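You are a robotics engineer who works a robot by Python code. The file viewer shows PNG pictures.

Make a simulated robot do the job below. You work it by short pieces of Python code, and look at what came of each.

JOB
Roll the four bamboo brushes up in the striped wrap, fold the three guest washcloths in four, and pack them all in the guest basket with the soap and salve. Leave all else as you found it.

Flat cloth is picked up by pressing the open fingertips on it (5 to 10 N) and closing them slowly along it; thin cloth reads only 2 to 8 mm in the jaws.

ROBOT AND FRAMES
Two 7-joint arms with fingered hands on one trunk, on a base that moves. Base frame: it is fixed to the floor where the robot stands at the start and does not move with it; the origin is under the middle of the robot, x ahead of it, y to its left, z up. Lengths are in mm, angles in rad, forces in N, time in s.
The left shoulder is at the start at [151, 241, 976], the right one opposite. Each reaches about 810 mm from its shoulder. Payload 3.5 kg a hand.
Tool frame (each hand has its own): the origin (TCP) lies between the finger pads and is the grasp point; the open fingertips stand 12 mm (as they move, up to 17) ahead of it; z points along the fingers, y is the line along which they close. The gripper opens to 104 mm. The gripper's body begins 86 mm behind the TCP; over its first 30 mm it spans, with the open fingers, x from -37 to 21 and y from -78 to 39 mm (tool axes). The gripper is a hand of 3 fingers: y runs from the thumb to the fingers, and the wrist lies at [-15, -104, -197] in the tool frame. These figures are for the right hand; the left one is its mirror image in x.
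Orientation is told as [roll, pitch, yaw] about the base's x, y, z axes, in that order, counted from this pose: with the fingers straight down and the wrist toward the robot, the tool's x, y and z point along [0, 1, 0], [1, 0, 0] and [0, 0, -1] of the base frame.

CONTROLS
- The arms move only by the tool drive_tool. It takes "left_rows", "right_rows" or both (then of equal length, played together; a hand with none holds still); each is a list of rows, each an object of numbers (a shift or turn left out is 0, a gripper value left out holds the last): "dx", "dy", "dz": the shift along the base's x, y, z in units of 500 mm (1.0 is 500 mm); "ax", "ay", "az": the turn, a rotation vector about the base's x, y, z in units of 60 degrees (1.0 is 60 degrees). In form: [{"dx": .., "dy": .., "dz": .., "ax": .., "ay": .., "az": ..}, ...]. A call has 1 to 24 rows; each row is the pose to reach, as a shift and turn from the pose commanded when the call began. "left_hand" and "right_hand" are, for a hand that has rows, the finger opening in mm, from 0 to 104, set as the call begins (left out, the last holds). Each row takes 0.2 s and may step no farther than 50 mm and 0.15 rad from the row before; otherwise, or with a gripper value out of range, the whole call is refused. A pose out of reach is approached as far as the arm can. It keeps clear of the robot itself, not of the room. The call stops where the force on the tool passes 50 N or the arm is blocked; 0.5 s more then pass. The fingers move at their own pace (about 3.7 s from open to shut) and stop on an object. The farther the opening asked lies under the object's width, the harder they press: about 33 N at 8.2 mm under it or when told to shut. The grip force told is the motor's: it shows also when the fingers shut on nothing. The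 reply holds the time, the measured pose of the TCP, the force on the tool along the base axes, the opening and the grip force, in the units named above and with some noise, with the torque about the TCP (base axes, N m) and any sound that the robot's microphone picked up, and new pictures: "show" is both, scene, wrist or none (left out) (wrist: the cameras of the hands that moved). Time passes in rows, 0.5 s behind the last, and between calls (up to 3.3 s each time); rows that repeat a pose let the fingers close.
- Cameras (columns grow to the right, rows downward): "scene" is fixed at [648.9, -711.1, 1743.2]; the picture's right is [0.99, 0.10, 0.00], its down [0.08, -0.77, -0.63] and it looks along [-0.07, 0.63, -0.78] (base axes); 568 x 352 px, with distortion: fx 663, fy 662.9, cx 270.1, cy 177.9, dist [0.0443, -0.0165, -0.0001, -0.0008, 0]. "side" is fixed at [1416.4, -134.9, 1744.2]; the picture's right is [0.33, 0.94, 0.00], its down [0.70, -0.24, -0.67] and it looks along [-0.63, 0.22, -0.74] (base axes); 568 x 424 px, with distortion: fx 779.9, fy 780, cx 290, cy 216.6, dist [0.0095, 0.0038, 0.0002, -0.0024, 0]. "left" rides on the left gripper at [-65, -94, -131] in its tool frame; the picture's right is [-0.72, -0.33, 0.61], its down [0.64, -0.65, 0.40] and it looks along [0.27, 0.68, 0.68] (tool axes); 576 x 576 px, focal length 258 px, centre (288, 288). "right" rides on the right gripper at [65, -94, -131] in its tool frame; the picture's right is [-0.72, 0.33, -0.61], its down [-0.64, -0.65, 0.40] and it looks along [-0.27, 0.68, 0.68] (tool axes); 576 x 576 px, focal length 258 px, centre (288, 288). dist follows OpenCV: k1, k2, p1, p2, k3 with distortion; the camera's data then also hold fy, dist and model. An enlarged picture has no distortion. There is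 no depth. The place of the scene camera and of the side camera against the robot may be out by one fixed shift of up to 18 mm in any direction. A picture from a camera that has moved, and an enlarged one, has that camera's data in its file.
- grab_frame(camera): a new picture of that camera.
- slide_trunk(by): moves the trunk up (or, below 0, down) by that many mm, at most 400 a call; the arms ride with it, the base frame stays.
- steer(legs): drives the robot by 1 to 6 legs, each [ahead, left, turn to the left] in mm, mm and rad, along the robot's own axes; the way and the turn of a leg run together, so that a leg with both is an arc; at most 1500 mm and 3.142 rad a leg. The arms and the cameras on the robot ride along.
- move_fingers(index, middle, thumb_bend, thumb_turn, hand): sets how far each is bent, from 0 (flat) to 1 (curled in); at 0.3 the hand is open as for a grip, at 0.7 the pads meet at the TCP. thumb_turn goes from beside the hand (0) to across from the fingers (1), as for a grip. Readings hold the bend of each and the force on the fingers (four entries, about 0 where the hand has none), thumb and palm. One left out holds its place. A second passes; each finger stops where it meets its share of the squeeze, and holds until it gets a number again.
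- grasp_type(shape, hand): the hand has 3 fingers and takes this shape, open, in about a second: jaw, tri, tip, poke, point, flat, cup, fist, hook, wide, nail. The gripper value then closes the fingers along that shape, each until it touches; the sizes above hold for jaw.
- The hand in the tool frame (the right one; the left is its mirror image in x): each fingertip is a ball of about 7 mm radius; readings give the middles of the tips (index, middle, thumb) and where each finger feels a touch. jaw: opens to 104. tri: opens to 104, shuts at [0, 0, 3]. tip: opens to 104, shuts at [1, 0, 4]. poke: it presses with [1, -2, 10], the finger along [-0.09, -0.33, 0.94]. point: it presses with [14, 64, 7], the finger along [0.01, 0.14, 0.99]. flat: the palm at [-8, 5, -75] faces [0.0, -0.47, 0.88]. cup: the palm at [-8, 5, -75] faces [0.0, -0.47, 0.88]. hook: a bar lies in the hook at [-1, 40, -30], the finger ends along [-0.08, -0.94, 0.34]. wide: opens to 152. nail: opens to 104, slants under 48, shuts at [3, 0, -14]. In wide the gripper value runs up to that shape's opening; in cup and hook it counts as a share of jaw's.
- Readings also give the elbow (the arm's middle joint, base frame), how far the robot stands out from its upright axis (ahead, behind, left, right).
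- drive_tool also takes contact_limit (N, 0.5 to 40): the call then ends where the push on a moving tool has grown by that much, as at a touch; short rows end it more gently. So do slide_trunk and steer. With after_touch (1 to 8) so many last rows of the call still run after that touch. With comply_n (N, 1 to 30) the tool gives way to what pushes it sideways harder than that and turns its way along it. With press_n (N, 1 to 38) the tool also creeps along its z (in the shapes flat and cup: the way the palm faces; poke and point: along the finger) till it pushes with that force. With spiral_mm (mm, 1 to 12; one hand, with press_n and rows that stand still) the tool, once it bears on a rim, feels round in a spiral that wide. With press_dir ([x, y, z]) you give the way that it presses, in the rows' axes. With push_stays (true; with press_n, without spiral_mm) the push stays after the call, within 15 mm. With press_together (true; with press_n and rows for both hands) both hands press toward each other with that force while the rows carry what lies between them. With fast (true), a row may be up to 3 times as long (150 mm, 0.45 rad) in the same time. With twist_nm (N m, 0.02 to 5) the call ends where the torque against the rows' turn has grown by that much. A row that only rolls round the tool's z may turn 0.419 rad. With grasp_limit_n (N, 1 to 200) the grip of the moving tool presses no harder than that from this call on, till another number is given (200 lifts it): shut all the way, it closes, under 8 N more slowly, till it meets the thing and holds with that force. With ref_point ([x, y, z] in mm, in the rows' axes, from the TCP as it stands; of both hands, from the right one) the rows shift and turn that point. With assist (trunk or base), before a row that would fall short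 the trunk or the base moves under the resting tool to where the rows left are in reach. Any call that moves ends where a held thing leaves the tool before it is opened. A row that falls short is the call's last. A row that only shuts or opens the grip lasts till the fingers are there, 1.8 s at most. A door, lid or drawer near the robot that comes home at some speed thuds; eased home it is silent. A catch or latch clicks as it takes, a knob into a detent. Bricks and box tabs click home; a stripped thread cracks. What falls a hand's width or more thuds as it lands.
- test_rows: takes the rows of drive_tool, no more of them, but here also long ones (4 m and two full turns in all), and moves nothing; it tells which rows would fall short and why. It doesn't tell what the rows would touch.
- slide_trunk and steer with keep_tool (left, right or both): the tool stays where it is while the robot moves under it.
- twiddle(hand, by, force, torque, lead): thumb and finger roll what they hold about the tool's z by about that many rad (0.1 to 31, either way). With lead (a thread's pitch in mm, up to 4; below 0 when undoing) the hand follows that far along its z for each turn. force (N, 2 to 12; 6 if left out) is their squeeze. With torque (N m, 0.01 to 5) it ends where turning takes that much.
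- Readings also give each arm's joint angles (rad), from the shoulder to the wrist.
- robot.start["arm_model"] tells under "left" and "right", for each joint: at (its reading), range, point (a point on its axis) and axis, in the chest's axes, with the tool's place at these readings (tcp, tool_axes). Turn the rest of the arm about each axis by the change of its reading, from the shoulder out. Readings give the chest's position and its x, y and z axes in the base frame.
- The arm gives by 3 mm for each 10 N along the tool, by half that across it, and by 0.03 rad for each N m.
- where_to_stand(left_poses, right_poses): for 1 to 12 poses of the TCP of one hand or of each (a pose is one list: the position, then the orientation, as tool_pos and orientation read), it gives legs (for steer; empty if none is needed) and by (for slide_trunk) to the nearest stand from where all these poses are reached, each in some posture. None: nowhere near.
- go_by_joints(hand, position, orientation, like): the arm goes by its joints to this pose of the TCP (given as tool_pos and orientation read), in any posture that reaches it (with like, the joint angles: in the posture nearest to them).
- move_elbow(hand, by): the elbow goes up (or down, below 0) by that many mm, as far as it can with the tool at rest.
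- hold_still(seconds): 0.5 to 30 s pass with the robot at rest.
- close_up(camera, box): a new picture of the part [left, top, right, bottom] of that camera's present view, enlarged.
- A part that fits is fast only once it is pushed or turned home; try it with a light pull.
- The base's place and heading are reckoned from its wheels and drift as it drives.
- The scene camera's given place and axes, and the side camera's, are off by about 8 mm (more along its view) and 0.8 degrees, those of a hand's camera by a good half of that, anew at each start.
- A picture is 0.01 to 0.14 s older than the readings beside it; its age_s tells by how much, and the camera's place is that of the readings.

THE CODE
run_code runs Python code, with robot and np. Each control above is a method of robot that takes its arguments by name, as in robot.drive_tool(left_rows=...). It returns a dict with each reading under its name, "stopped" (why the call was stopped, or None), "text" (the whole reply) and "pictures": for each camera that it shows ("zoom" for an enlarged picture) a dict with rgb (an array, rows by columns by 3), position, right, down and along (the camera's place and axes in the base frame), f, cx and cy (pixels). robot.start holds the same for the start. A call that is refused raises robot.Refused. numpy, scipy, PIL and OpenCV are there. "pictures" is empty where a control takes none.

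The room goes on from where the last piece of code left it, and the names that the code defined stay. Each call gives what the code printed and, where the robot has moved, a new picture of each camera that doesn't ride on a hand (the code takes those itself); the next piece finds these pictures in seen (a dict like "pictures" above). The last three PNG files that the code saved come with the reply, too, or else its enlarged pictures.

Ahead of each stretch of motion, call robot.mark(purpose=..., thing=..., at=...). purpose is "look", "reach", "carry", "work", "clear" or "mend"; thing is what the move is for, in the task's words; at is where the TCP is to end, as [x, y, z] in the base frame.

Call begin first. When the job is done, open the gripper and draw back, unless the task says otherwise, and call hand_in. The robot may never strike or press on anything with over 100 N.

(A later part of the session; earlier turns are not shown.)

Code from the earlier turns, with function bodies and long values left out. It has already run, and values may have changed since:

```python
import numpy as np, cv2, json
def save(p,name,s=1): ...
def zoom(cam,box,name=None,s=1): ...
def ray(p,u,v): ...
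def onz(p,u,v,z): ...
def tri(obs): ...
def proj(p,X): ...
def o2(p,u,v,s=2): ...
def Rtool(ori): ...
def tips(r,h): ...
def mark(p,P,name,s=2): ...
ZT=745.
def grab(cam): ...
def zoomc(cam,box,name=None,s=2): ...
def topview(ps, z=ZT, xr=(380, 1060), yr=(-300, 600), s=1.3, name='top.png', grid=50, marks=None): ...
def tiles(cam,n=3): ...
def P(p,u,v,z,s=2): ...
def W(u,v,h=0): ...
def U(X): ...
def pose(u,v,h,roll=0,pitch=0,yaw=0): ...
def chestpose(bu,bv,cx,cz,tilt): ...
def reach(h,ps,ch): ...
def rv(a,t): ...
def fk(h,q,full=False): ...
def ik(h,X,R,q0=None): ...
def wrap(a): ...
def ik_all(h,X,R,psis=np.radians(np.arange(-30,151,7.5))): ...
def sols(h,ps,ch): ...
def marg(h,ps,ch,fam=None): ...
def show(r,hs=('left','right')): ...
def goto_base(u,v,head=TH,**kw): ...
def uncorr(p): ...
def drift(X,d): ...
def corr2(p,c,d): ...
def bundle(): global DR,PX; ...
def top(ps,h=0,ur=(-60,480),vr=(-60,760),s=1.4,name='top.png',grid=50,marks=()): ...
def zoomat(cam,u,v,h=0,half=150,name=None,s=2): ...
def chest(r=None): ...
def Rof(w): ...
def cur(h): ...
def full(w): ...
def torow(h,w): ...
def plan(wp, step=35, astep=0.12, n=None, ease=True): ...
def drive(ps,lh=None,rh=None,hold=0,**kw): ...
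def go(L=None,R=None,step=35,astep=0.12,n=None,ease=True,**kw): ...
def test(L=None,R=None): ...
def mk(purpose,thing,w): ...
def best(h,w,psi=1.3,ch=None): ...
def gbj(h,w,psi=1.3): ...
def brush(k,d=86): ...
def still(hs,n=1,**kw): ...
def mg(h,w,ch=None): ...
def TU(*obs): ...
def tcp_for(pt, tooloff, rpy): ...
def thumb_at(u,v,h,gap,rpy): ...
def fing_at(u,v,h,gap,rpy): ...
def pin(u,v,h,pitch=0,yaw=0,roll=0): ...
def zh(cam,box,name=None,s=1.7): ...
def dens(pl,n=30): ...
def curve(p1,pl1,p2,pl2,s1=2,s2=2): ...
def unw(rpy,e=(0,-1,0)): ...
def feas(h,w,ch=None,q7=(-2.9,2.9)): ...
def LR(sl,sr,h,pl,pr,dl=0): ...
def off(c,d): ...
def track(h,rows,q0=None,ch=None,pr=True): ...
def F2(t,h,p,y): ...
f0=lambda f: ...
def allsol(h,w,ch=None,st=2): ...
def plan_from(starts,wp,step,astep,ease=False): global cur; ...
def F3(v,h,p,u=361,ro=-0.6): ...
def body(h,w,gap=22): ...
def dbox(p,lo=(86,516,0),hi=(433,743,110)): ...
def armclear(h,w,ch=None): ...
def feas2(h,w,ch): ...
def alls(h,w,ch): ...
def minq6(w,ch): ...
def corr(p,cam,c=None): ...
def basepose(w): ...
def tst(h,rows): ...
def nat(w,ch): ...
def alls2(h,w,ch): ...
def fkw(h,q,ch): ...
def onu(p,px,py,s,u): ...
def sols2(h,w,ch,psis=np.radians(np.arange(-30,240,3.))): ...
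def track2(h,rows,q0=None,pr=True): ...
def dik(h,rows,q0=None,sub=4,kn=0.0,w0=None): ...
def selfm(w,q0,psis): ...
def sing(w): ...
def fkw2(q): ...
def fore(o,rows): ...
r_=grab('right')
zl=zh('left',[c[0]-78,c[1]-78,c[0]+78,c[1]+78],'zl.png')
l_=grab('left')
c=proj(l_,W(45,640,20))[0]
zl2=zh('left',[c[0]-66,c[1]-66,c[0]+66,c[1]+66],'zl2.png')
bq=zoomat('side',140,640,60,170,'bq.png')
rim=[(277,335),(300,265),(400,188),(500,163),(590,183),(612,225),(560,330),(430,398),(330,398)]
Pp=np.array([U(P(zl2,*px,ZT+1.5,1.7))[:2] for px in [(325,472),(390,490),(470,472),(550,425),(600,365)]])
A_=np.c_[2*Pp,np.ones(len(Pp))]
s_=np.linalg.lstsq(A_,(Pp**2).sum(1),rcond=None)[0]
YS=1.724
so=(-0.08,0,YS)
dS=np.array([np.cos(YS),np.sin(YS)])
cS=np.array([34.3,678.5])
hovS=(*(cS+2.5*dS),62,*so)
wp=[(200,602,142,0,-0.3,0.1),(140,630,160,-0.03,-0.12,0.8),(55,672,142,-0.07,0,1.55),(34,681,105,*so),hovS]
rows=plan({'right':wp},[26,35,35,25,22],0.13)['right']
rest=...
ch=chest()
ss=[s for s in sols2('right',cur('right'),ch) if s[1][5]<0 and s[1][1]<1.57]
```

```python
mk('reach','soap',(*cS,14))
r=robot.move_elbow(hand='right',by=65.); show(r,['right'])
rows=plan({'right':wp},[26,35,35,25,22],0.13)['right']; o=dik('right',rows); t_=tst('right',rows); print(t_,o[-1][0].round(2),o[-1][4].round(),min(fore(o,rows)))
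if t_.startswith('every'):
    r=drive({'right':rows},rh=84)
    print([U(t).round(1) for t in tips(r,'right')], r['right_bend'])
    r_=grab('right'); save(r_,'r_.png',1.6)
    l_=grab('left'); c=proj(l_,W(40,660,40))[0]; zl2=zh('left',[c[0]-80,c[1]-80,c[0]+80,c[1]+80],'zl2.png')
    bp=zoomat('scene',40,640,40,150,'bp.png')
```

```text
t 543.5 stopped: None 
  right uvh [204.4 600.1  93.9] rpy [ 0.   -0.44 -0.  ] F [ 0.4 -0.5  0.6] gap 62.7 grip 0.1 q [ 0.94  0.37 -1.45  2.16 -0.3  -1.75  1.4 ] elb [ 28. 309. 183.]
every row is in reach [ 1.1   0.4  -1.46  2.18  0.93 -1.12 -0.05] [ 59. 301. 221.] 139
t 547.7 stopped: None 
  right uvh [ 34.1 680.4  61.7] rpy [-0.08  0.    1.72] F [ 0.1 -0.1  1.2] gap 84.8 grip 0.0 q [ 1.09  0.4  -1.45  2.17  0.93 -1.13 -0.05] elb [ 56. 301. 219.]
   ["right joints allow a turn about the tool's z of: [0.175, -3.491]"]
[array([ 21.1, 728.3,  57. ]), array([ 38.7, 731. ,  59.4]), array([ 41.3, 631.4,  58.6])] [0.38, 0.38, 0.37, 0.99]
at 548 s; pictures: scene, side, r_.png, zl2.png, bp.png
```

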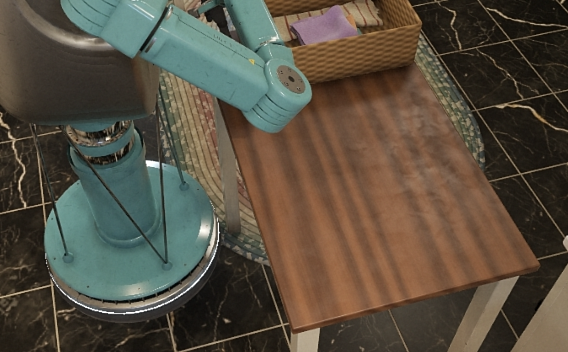

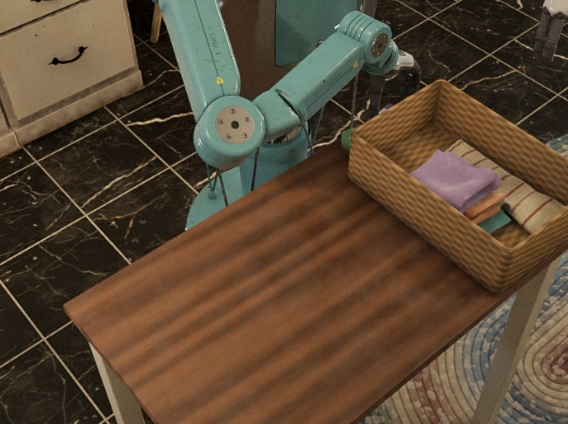

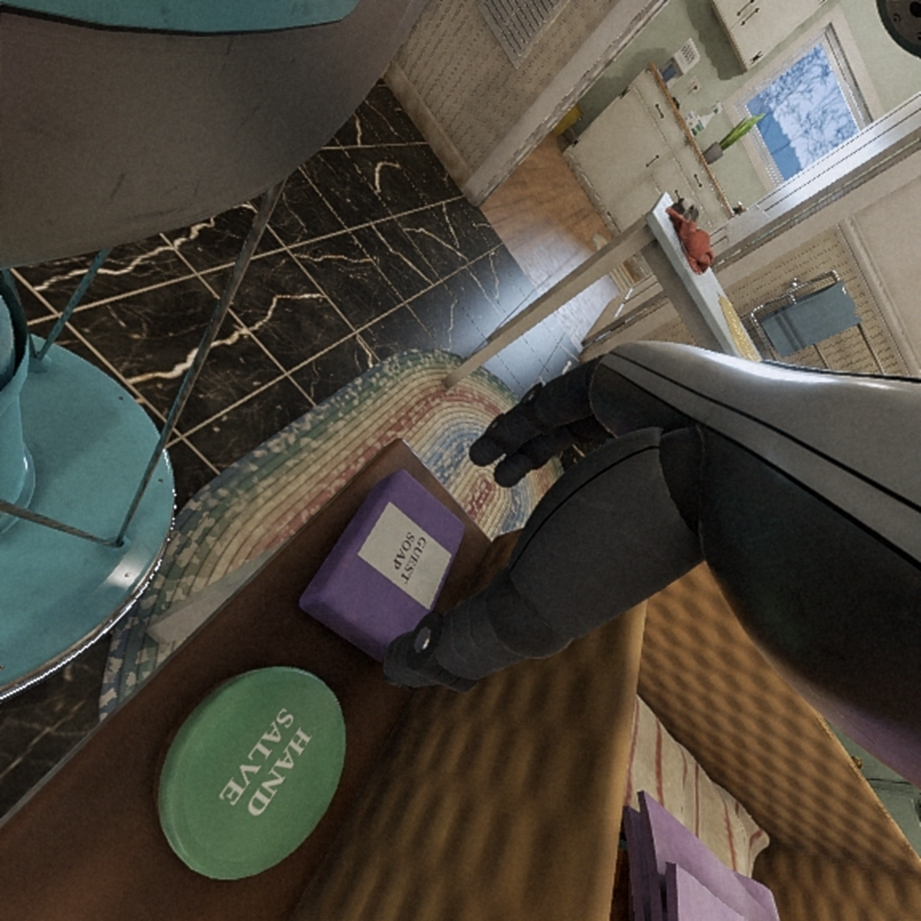

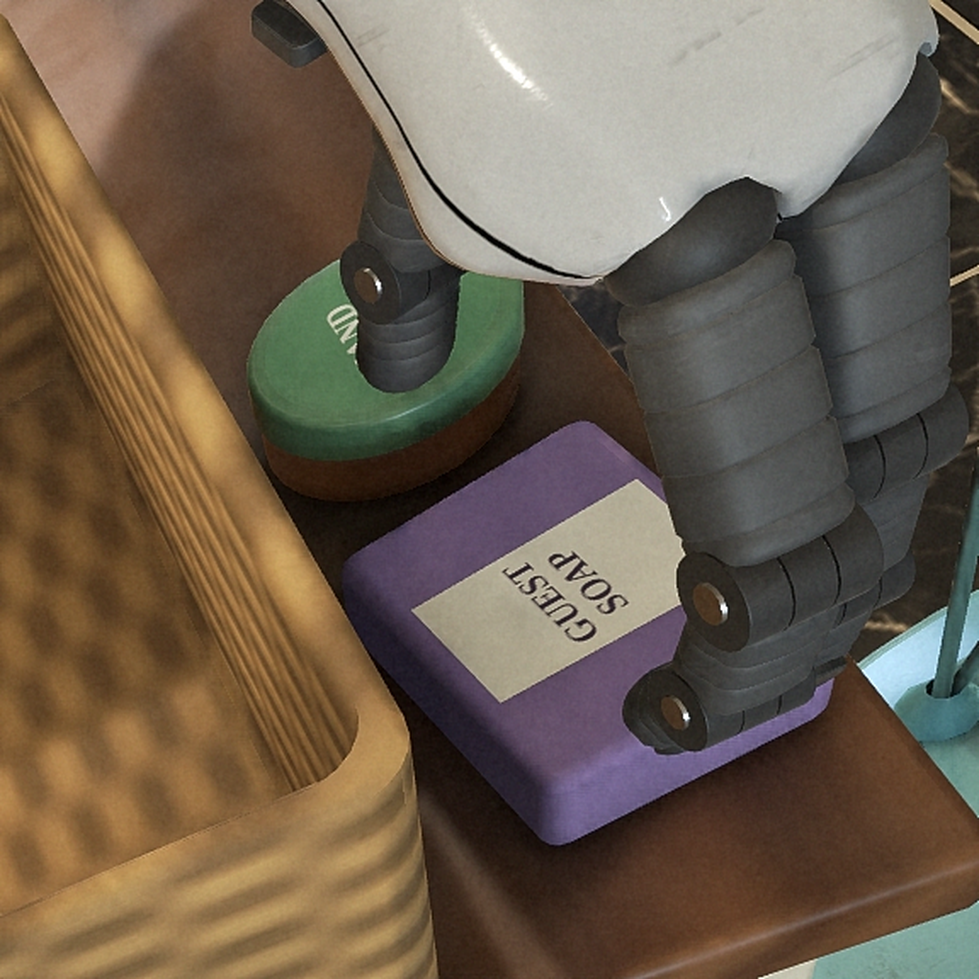

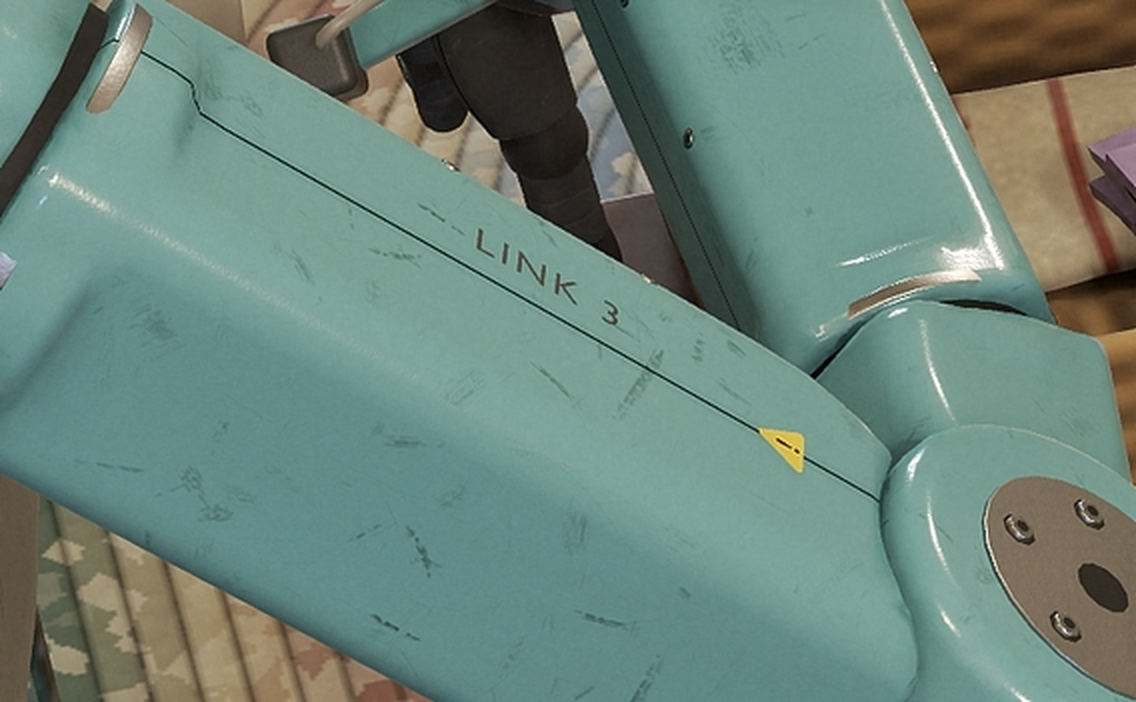

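```python
print(TU((r_,358,553,1.6),(zl2,639,479,1.7)),TU((r_,429,611,1.6),(zl2,412,610,1.7)),TU((r_,452,556,1.6),(zl2,501,702,1.7)))
L=np.array([U(P(r_,*px,ZT+25,1.6)) for px in [(388,502),(452,556),(429,611),(358,553)]]); print(L.round(1).tolist(),L.mean(0).round(1))
for nm,px,h in [('right face bottom',(340,634),1),('right face bottom',(375,658),1),('corner near-right',(300,603),18),('corner near-left',(402,470),22),('corner far-left',(464,524),22)]: print(nm,U(P(r_,*px,ZT+h,1.6)).round(1))
Pp=np.array([U(P(r_,*px,ZT+24,1.6))[:2] for px in [(275,667),(330,688),(346,745),(318,825),(225,879),(175,850),(165,770),(215,695)]]); A_=np.c_[2*Pp,np.ones(len(Pp))]; s_=np.linalg.lstsq(A_,(Pp**2).sum(1),rcond=None)[0]; print('tin',s_[:2].round(1),round(np.sqrt(s_[2]+s_[0]**2+s_[1]**2),1))
```

```text
(array([ 14.7, 660.5,  24.1]), [0.7, 0.7]) (array([ 56.9, 666.5,  24.1]), [0.0, 0.0]) (array([ 52.2, 696.3,  24.7]), [0.1, 0.1])
[[9.0, 688.9, 25.0], [51.9, 696.1, 25.0], [56.5, 666.0, 25.0], [13.9, 660.3, 25.0]] [ 32.8 677.8  25. ]
right face bottom [ 37.3 641.    1. ]
right face bottom [ 57.6 644.2   1. ]
corner near-right [ 11.  632.7  18. ]
corner near-left [  4.2 710.7  22. ]
corner far-left [ 49.5 719.   22. ]
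tin [ 35.  590.8] 26.6
at 548 s; pictures: none, as the robot has not moved
```

```python
cS=np.array([33.6,678.2])
r=go(R=[(*(cS+1.8*dS),15.5,*so)],step=12,contact_limit=6)
if not r['stopped']:
    w=(*(cS+0.6*dS),15.5,*so)
    r=drive({'right':[full(w)]*4},rh=0,grasp_limit_n=14)
    print([U(t).round(1) for t in tips(r,'right')], r['right_bend'], r['right_finger forces'])
r_=grab('right'); save(r_,'r_.png',1.6)
l_=grab('left'); c=proj(l_,W(40,660,30))[0]; zl2=zh('left',[c[0]-80,c[1]-80,c[0]+80,c[1]+80],'zl2.png')
```

```text
t 549.9 stopped: None 
  right uvh [ 33.3 680.8  16.2] rpy [-0.08  0.    1.72] F [-0.3 -0.7  0.6] gap 84.8 grip 0.1 q [ 1.02  0.41 -1.51  2.09  0.85 -1.04 -0.13] elb [ 42. 299. 202.]
   ["right joints allow a turn about the tool's z of: [0.349, -3.491]"]
t 551.2 stopped: None 
  right uvh [ 33.7 679.2  15.3] rpy [-0.08 -0.    1.73] F [ 0.5 -0.3  1.1] gap 71.7 grip 14.6 q [ 1.01  0.42 -1.51  2.09  0.86 -1.02 -0.14] elb [ 40. 295. 202.]
   ["right joints allow a turn about the tool's z of: [0.349, -3.491]"]
[array([ 21.8, 717.6,  11. ]), array([ 38.1, 721.7,  12.2]), array([ 40.5, 635.5,  12.4])] [0.44, 0.44, 0.41, 0.99] [8.3, 3.2, 0.0, 0.0, 11.6, 0.1]
at 551 s; pictures: scene, side, r_.png, zl2.png
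```

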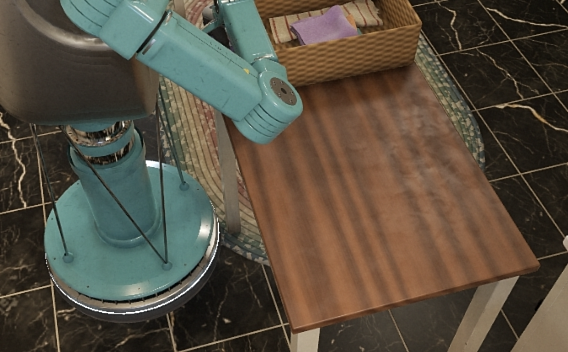

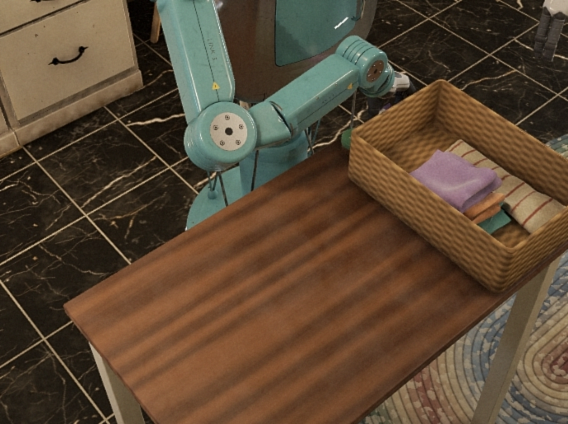

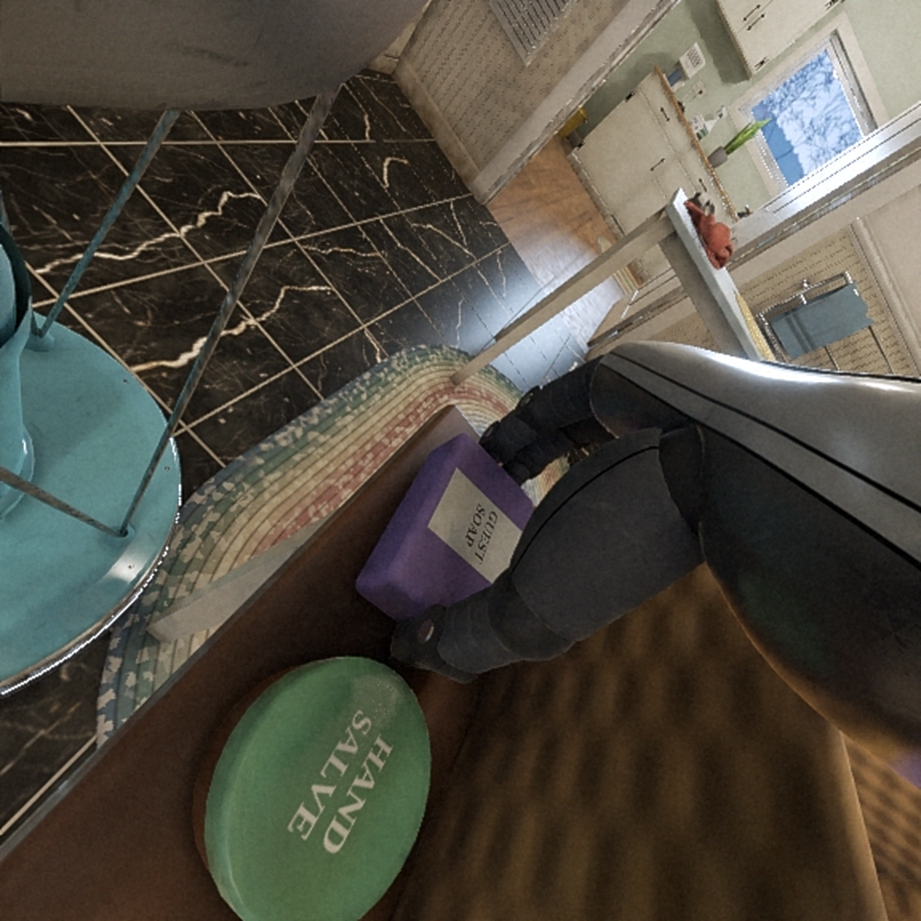

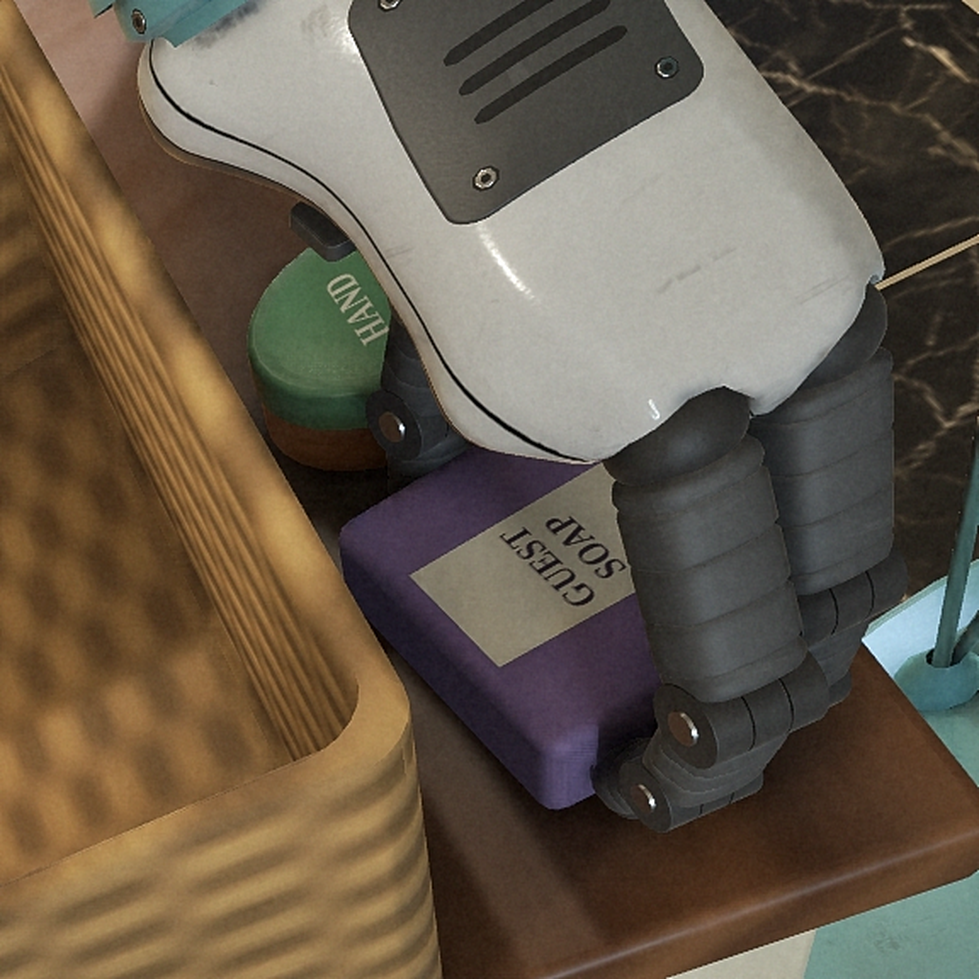

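```python
sp=(-0.06,0,1.59)
wp=[(33.5,679,100,*so),(48,679,138,-0.08,0,1.70),(105,679,142,-0.06,0,1.61),(122,679,105,*sp),(122,679,36,*sp)]
rows=plan({'right':wp},[26,26,28,26,22],0.1)['right']; o=dik('right',rows); t_=tst('right',list(rows)+[(122,679,18,*sp)]); print(len(rows),t_,min(fore(o,rows)))
print([(round(w[0]),round(w[2])) for w in rows])
mk('carry','soap',(122,679,21))
if t_.startswith('every'):
    r=drive({'right':rows})
    r_=grab('right'); save(r_,'r_.png',1.6)
    bq=zoomat('side',130,660,60,140,'bq.png')
```

```text
13 every row is in reach 120
[(34, 34), (34, 54), (34, 77), (34, 100), (41, 129), (58, 140), (91, 142), (112, 137), (122, 108), (122, 87), (122, 67), (122, 50), (122, 36)]
t 554.2 stopped: None 
  right uvh [122.5 678.5  36.2] rpy [-0.07  0.01  1.59] F [ 0.1  0.2 -0.2] gap 71.4 grip 14.3 q [ 1.1   0.39 -1.39  1.89  1.04 -1.03 -0.21] elb [ 60. 303. 223.]
   ["right joints allow a turn about the tool's z of: [1.92, -2.967]"]
at 554 s; pictures: scene, side, r_.png, bq.png
```

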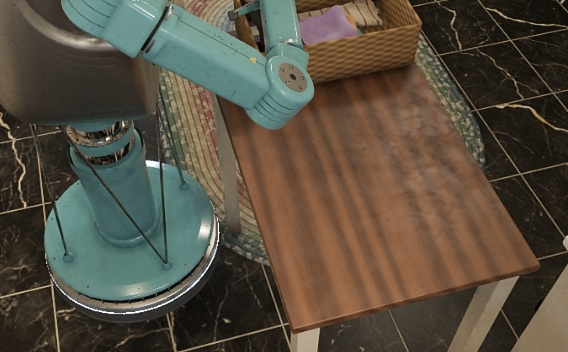

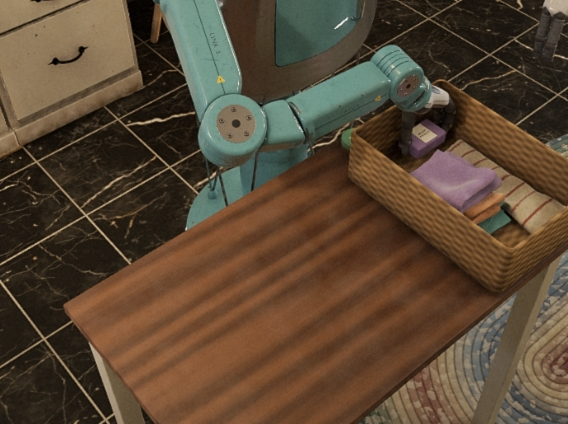

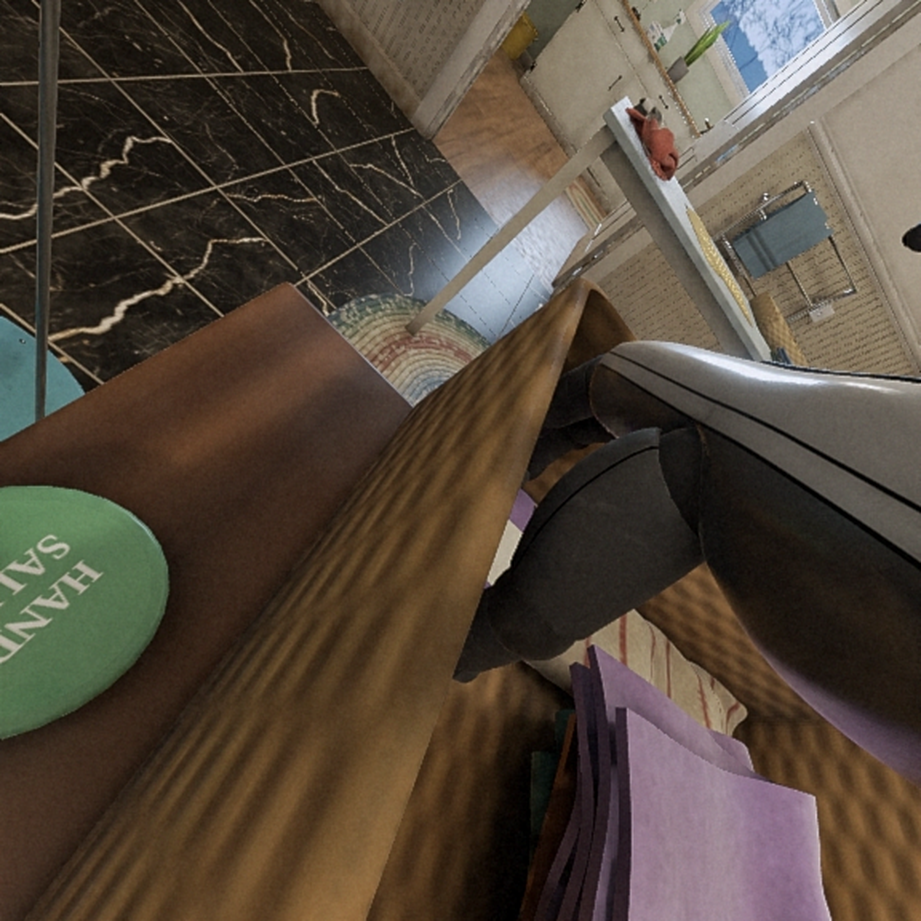

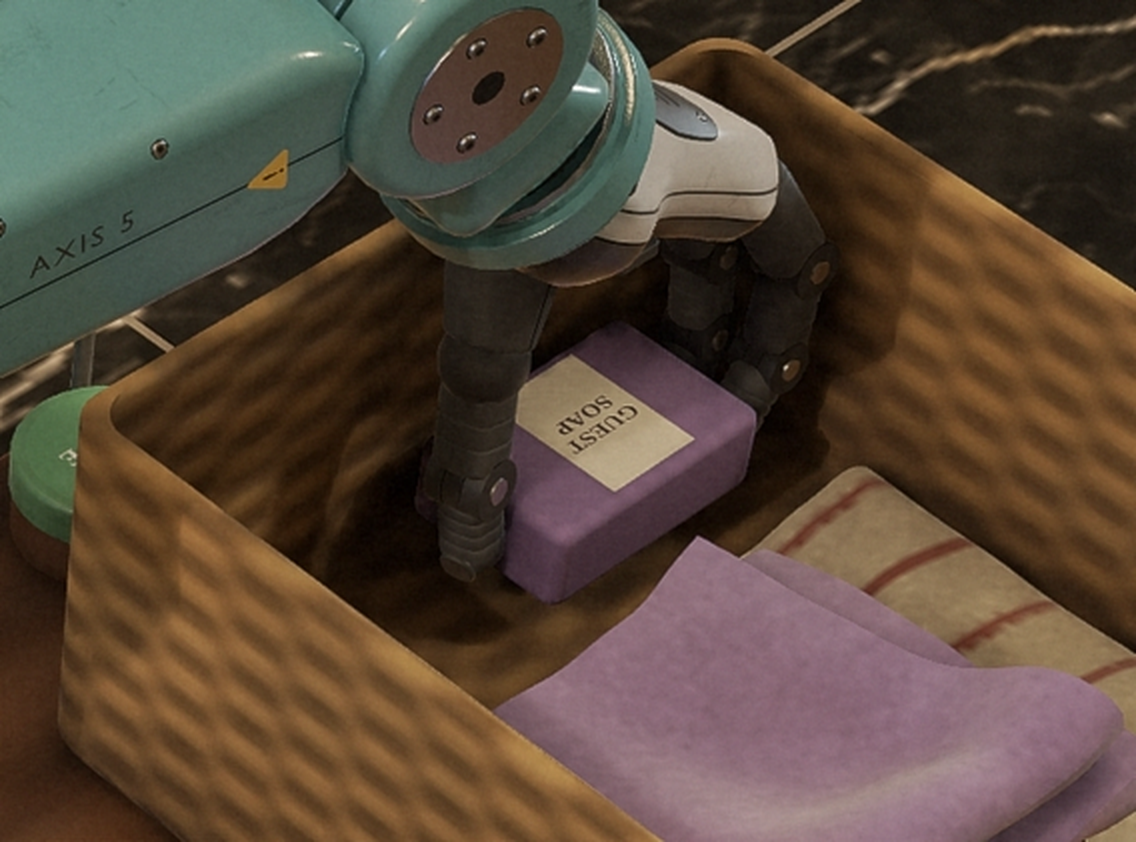

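```python
r=go(R=[(122,679,17,*sp)],step=3.2,ease=False,contact_limit=3.5)
print(cur('right'))
```

```text
t 556.2 stopped: stopped in row 7 (right hand): the force on the tool changed by as much as was asked; the commanded pose now lies on the row's line, as far along as the tool got 
  right uvh [121.7 679.1  20.9] rpy [-0.06  0.    1.59] F [ 0.1 -0.2  1.2] gap 71.0 grip 14.3 q [ 1.08  0.39 -1.4   1.85  1.03 -1.   -0.24] elb [ 57. 305. 216.]
   ["right joints allow a turn about the tool's z of: [1.92, -2.967]", "stopped in row 7 (right hand): the force on the tool changed by as much as was asked; the commanded pose now lies on the row's line, as far along as the tool got"]
[121.73 679.07  20.9   -0.06   0.     1.59]
at 556 s; pictures: scene, side
```

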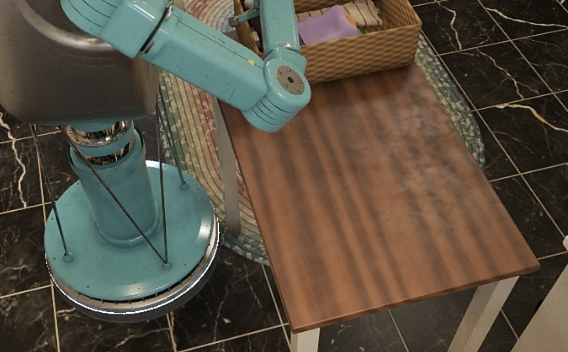

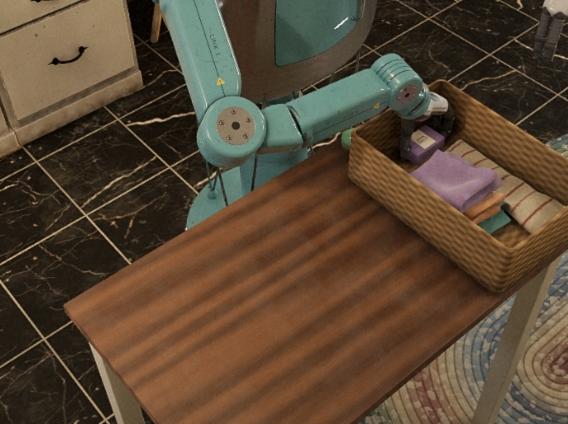

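```python
mk('clear','soap',(122,679,110))
r=still(['right'],1,right_hand=80)
to=(-0.05,0.06,1.57); cT=np.array([34.8,592.5])
wp=[(122,679,60,*sp),(120,672,122,-0.06,0.01,1.59),(88,640,143,-0.05,0.03,1.58),(42,600,125,*to),(*cT,90,*to),(*cT,52,*to)]
rows=plan({'right':wp},[22,30,30,30,26,20],0.1)['right']; o=dik('right',rows); t_=tst('right',list(rows)+[(*cT,15,*to),(*cT,140,*to),(146,596,140,-0.05,0.06,1.35),(146,596,20,-0.05,0.06,1.35)]); print(len(rows),t_,min(fore(o,rows)),round(min(x[2] for x in o),2))
print([(round(w[0]),round(w[2])) for w in rows])
mk('reach','salve',(*cT,15))
if t_.startswith('every'):
    r=drive({'right':rows})
    print([U(t).round(1) for t in tips(r,'right')])
    r_=grab('right'); save(r_,'r_.png',1.6)
    l_=grab('left'); c=proj(l_,W(75,620,30))[0]; zl2=zh('left',[c[0]-80,c[1]-80,c[0]+80,c[1]+80],'zl2.png')
    bq=zoomat('side',130,640,60,140,'bq.png')
```

```text
t 557.5 stopped: None 
  right uvh [121.8 678.9  20.8] rpy [-0.06  0.    1.59] F [ 0.2 -0.2  1. ] gap 79.7 grip 0.1 q [ 1.08  0.39 -1.4   1.85  1.03 -1.   -0.24] elb [ 57. 305. 216.]
13 every row is in reach 119 0.08
[(122, 34), (122, 50), (122, 72), (121, 102), (119, 125), (101, 140), (78, 142), (54, 134), (40, 122), (35, 98), (35, 79), (35, 64), (35, 52)]
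t 560.5 stopped: None 
  right uvh [ 34.4 592.2  51.7] rpy [-0.05  0.05  1.57] F [-0.4  0.5  0.5] gap 79.4 grip 0.1 q [ 1.    0.69 -1.39  2.35  0.9  -1.14 -0.02] elb [ 14. 221. 227.]
   ["right joints allow a turn about the tool's z of: [0.349, -3.491]"]
[array([ 29.4, 639.4,  45.7]), array([ 45.4, 639.5,  45.1]), array([ 34.7, 543.9,  51.1])]
at 560 s; pictures: scene, side, r_.png, zl2.png, bq.png
```

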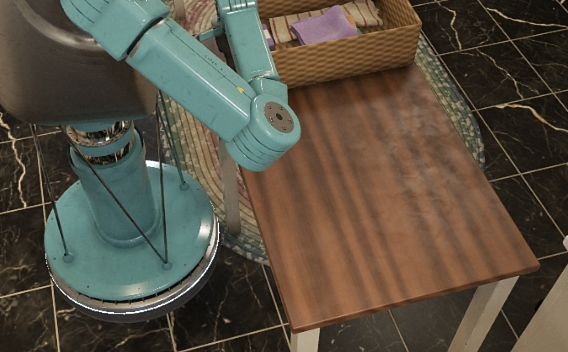

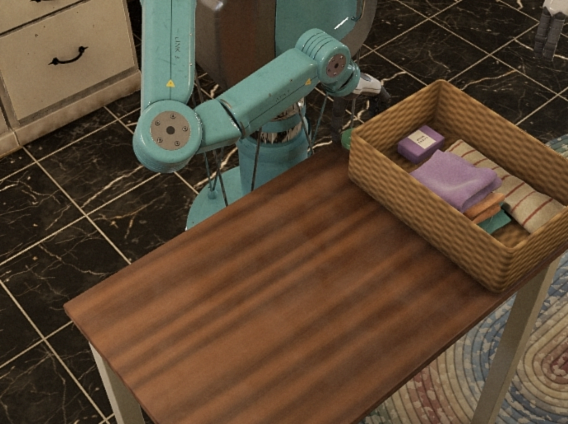

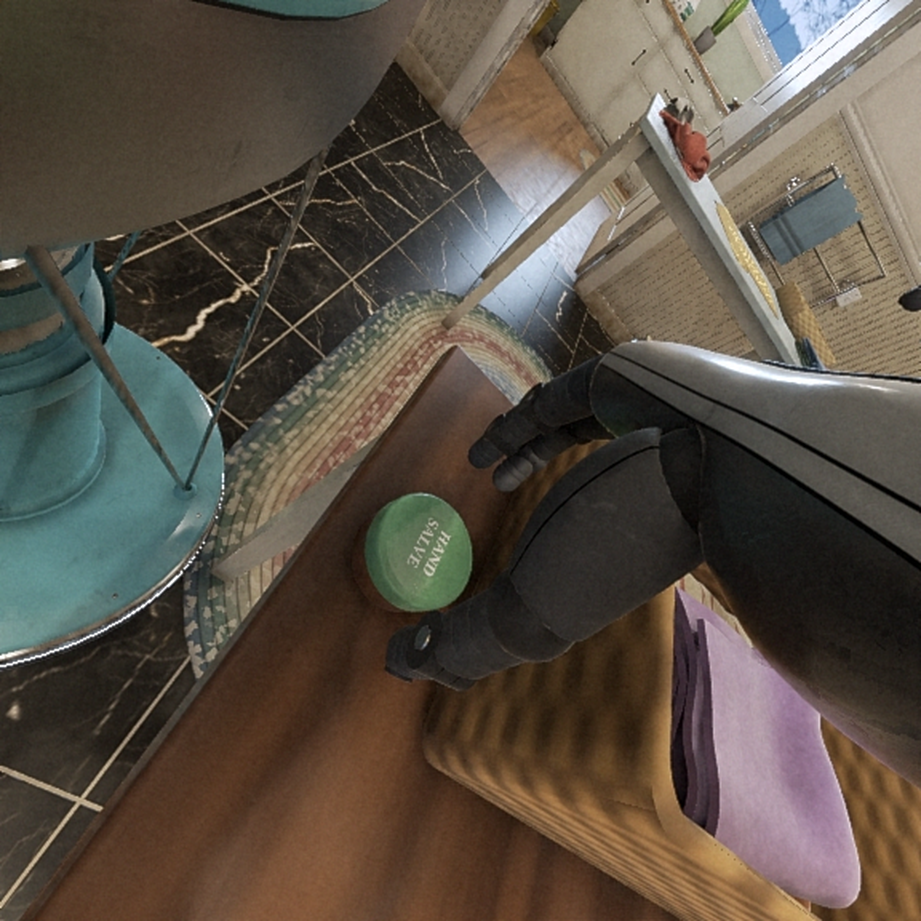

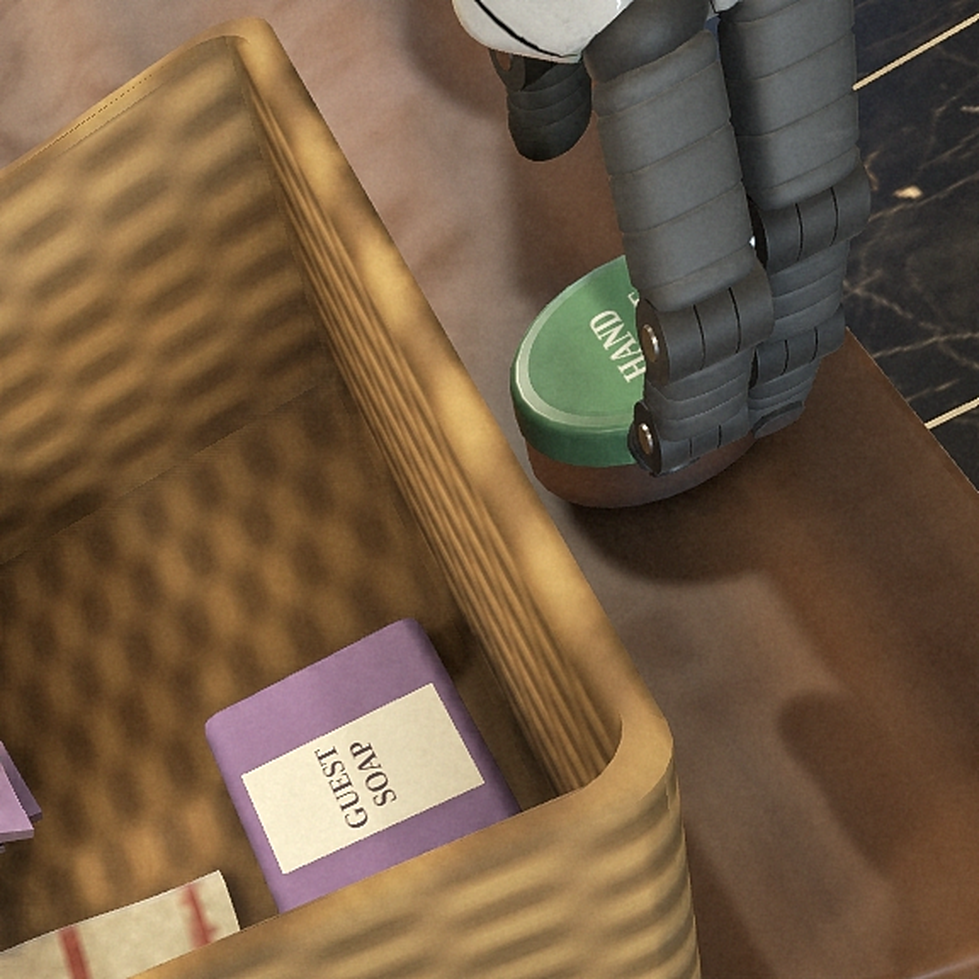

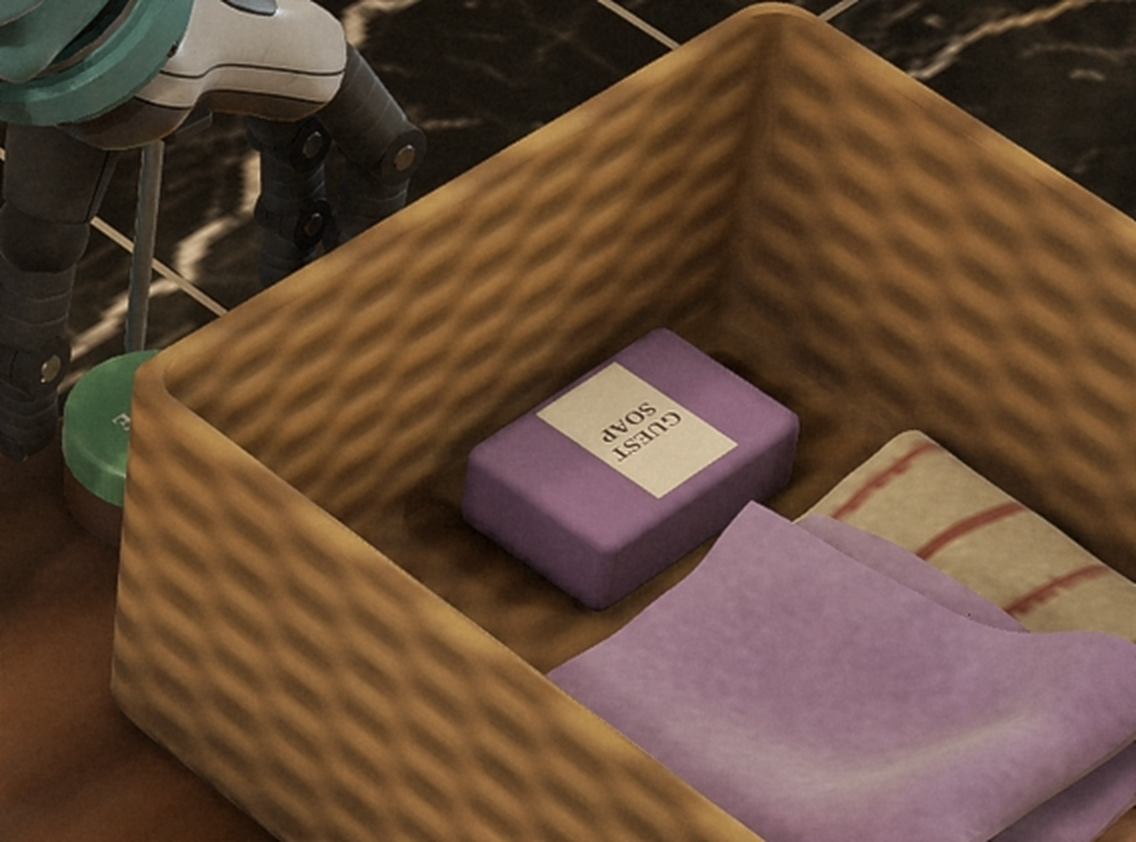

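```python
Pp=np.array([U(P(r_,*px,ZT+24,1.6))[:2] for px in [(420,493),(455,508),(472,555),(455,598),(418,611),(385,597),(370,555),(385,510)]]); A_=np.c_[2*Pp,np.ones(len(Pp))]; s_=np.linalg.lstsq(A_,(Pp**2).sum(1),rcond=None)[0]; print('tin',s_[:2].round(1),round(np.sqrt(s_[2]+s_[0]**2+s_[1]**2),1))
print('soap corners',[U(P(zl2,*px,ZT+28,1.7)).round(0) for px in [(205,725),(412,618)]])
tc=0.5*(s_[:2]+np.array([37,593.4])); print(tc)
if np.linalg.norm(tc-np.array([36.3,592.5]))<4:
    cT=tc-np.array([1.5,0])
    r=go(R=[(*cT,15.5,*to)],step=10,rh=66)
    print([U(t).round(1) for t in tips(r,'right')])
    r=still(['right'],1,right_hand=0,grasp_limit_n=10)
    print([U(t).round(1) for t in tips(r,'right')], r['right_bend'], r['right_finger forces'])
    r_=grab('right'); save(r_,'r_.png',1.6)
    l_=grab('left'); c=proj(l_,W(45,605,30))[0]; zl2=zh('left',[c[0]-55,c[1]-55,c[0]+55,c[1]+55],'zl2.png')
```

```text
tin [ 34.  590.6] 27.3
soap corners [array([147., 641.,  28.]), array([ 99., 640.,  28.])]
[ 35.48 592.02]
t 561.6 stopped: None 
  right uvh [ 33.8 592.4  15.4] rpy [-0.05  0.06  1.57] F [-0.8 -0.2  1.7] gap 65.9 grip 0.1 q [ 0.96  0.69 -1.45  2.27  0.83 -1.06 -0.06] elb [  5. 222. 216.]
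   ["right joints allow a turn about the tool's z of: [0.524, -3.491]"]
[array([ 27.9, 632.1,   8.5]), array([ 44.4, 631.3,   9.7]), array([ 33.5, 551.9,  15.4])]
t 563.3 stopped: None 
  right uvh [ 34.4 592.4  15.9] rpy [-0.05  0.06  1.57] F [-0.4 -1.   1.3] gap 43.8 grip 10.4 q [ 0.96  0.69 -1.45  2.27  0.83 -1.06 -0.06] elb [  6. 222. 216.]
[array([ 28.8, 620.5,   9.6]), array([ 45.3, 620.4,  11.2]), array([ 34.1, 561.6,  14.4])] [0.54, 0.54, 0.52, 1.0] [6.4, 2.9, 0.1, 0.0, 9.3, 0.0]
at 563 s; pictures: scene, side, r_.png, zl2.png
```

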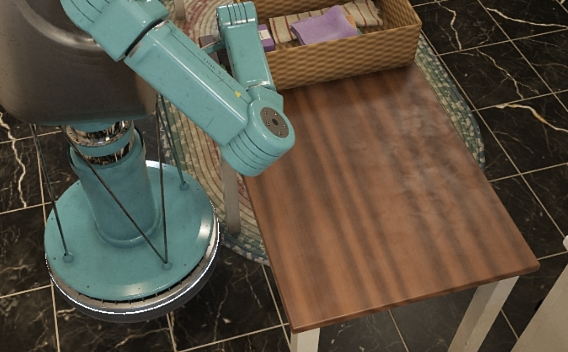

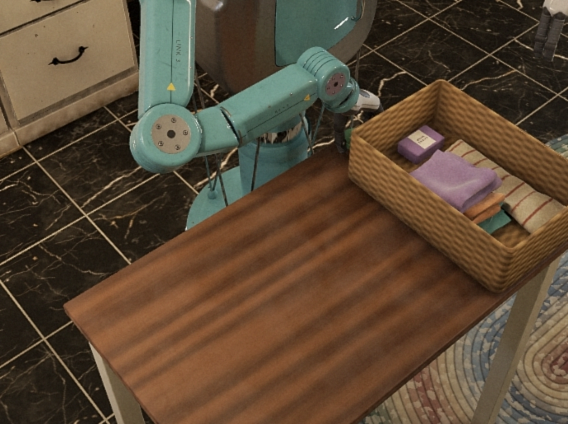

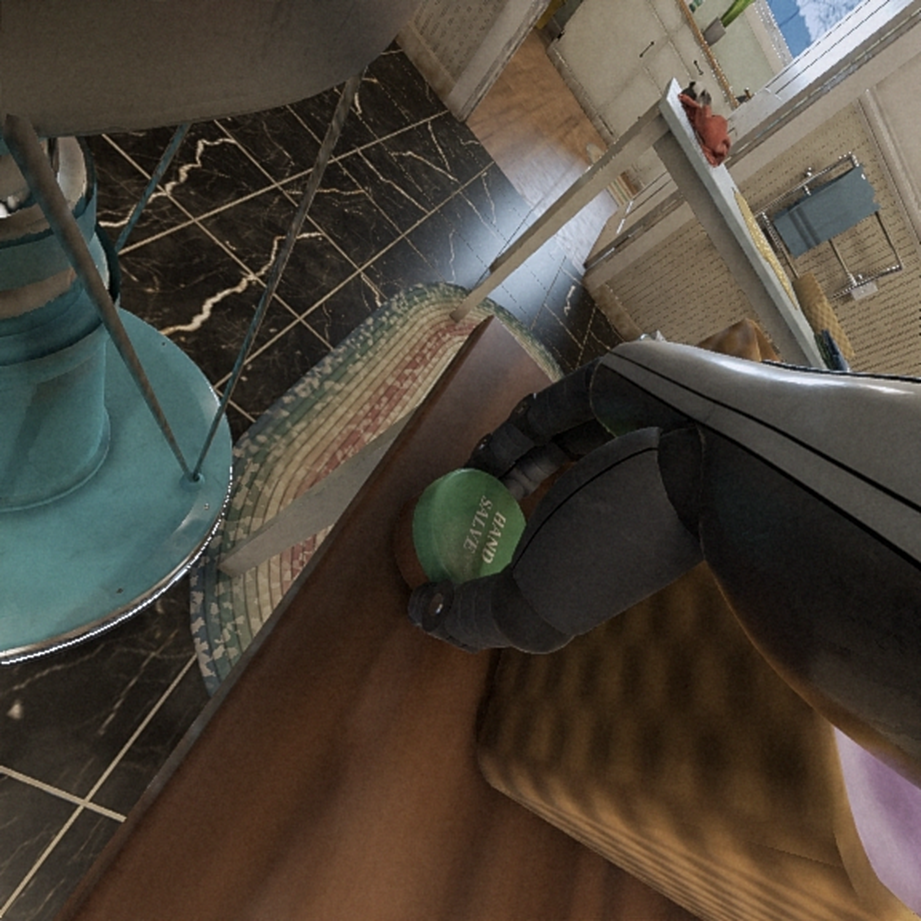

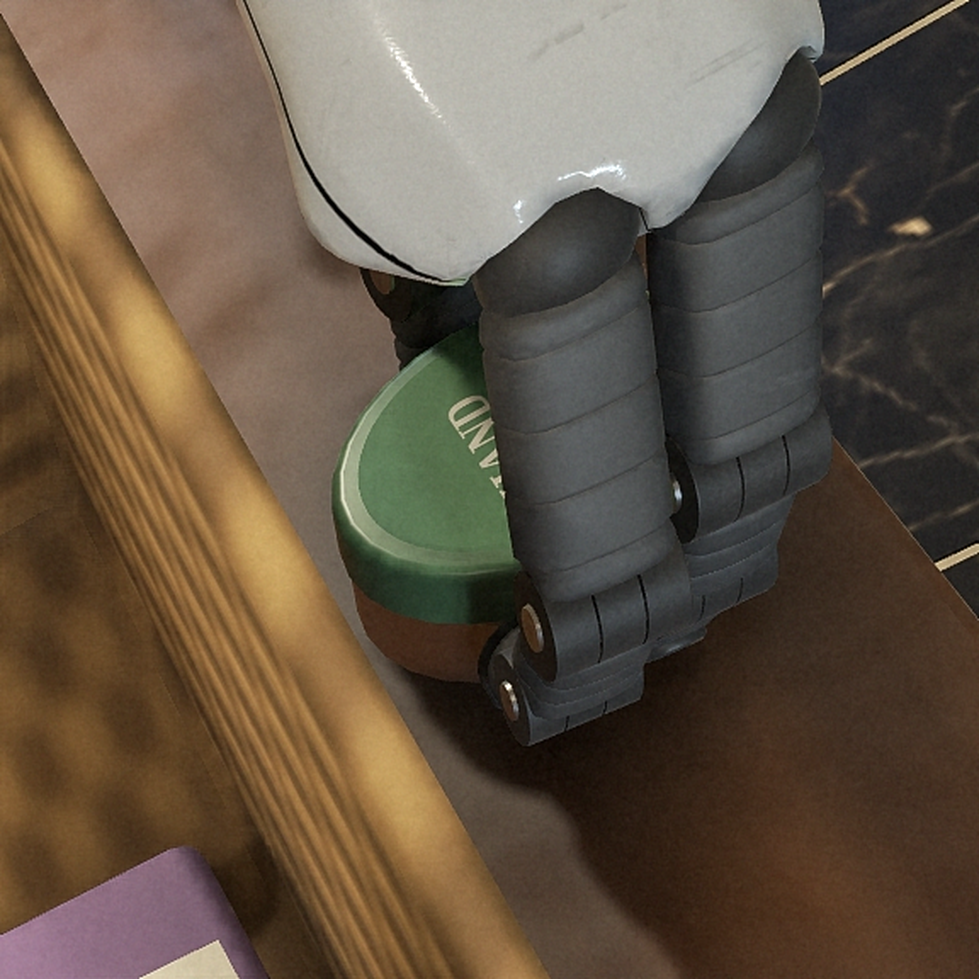

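```python
tp=(-0.05,0.06,1.2); pT=(143.5,594.5)
wp=[(34.5,592.5,100,*to),(50,593,140,-0.05,0.06,1.5),(122,594,143,-0.05,0.06,1.28),(*pT,105,*tp),(*pT,38,*tp)]
rows=plan({'right':wp},[26,26,28,26,20],0.1)['right']; o=dik('right',rows); t_=tst('right',list(rows)+[(*pT,18,*tp)]); print(len(rows),t_,min(fore(o,rows)),round(min(x[2] for x in o),2))
print([(round(w[0]),round(w[2])) for w in rows])
mk('carry','salve',(*pT,21))
if t_.startswith('every'):
    r=drive({'right':rows})
    l_=grab('left'); c=proj(l_,W(145,615,40))[0]; zl2=zh('left',[c[0]-62,c[1]-62,c[0]+62,c[1]+62],'zl2.png')
    bq=zoomat('side',150,620,60,130,'bq.png')
```

```text
14 every row is in reach 132 0.06
[(34, 34), (34, 55), (34, 77), (35, 100), (41, 129), (56, 141), (87, 142), (118, 143), (136, 129), (144, 103), (144, 83), (144, 66), (144, 51), (144, 38)]
t 566.6 stopped: None 
  right uvh [143.1 594.4  37.3] rpy [-0.05  0.06  1.2 ] F [-0.1  0.5  1.1] gap 43.8 grip 9.5 q [ 1.05  0.62 -1.32  2.07  0.85 -1.1   0.17] elb [ 31. 240. 228.]
   ["right joints allow a turn about the tool's z of: [1.396, -3.316]"]
at 567 s; pictures: scene, side, zl2.png, bq.png
```

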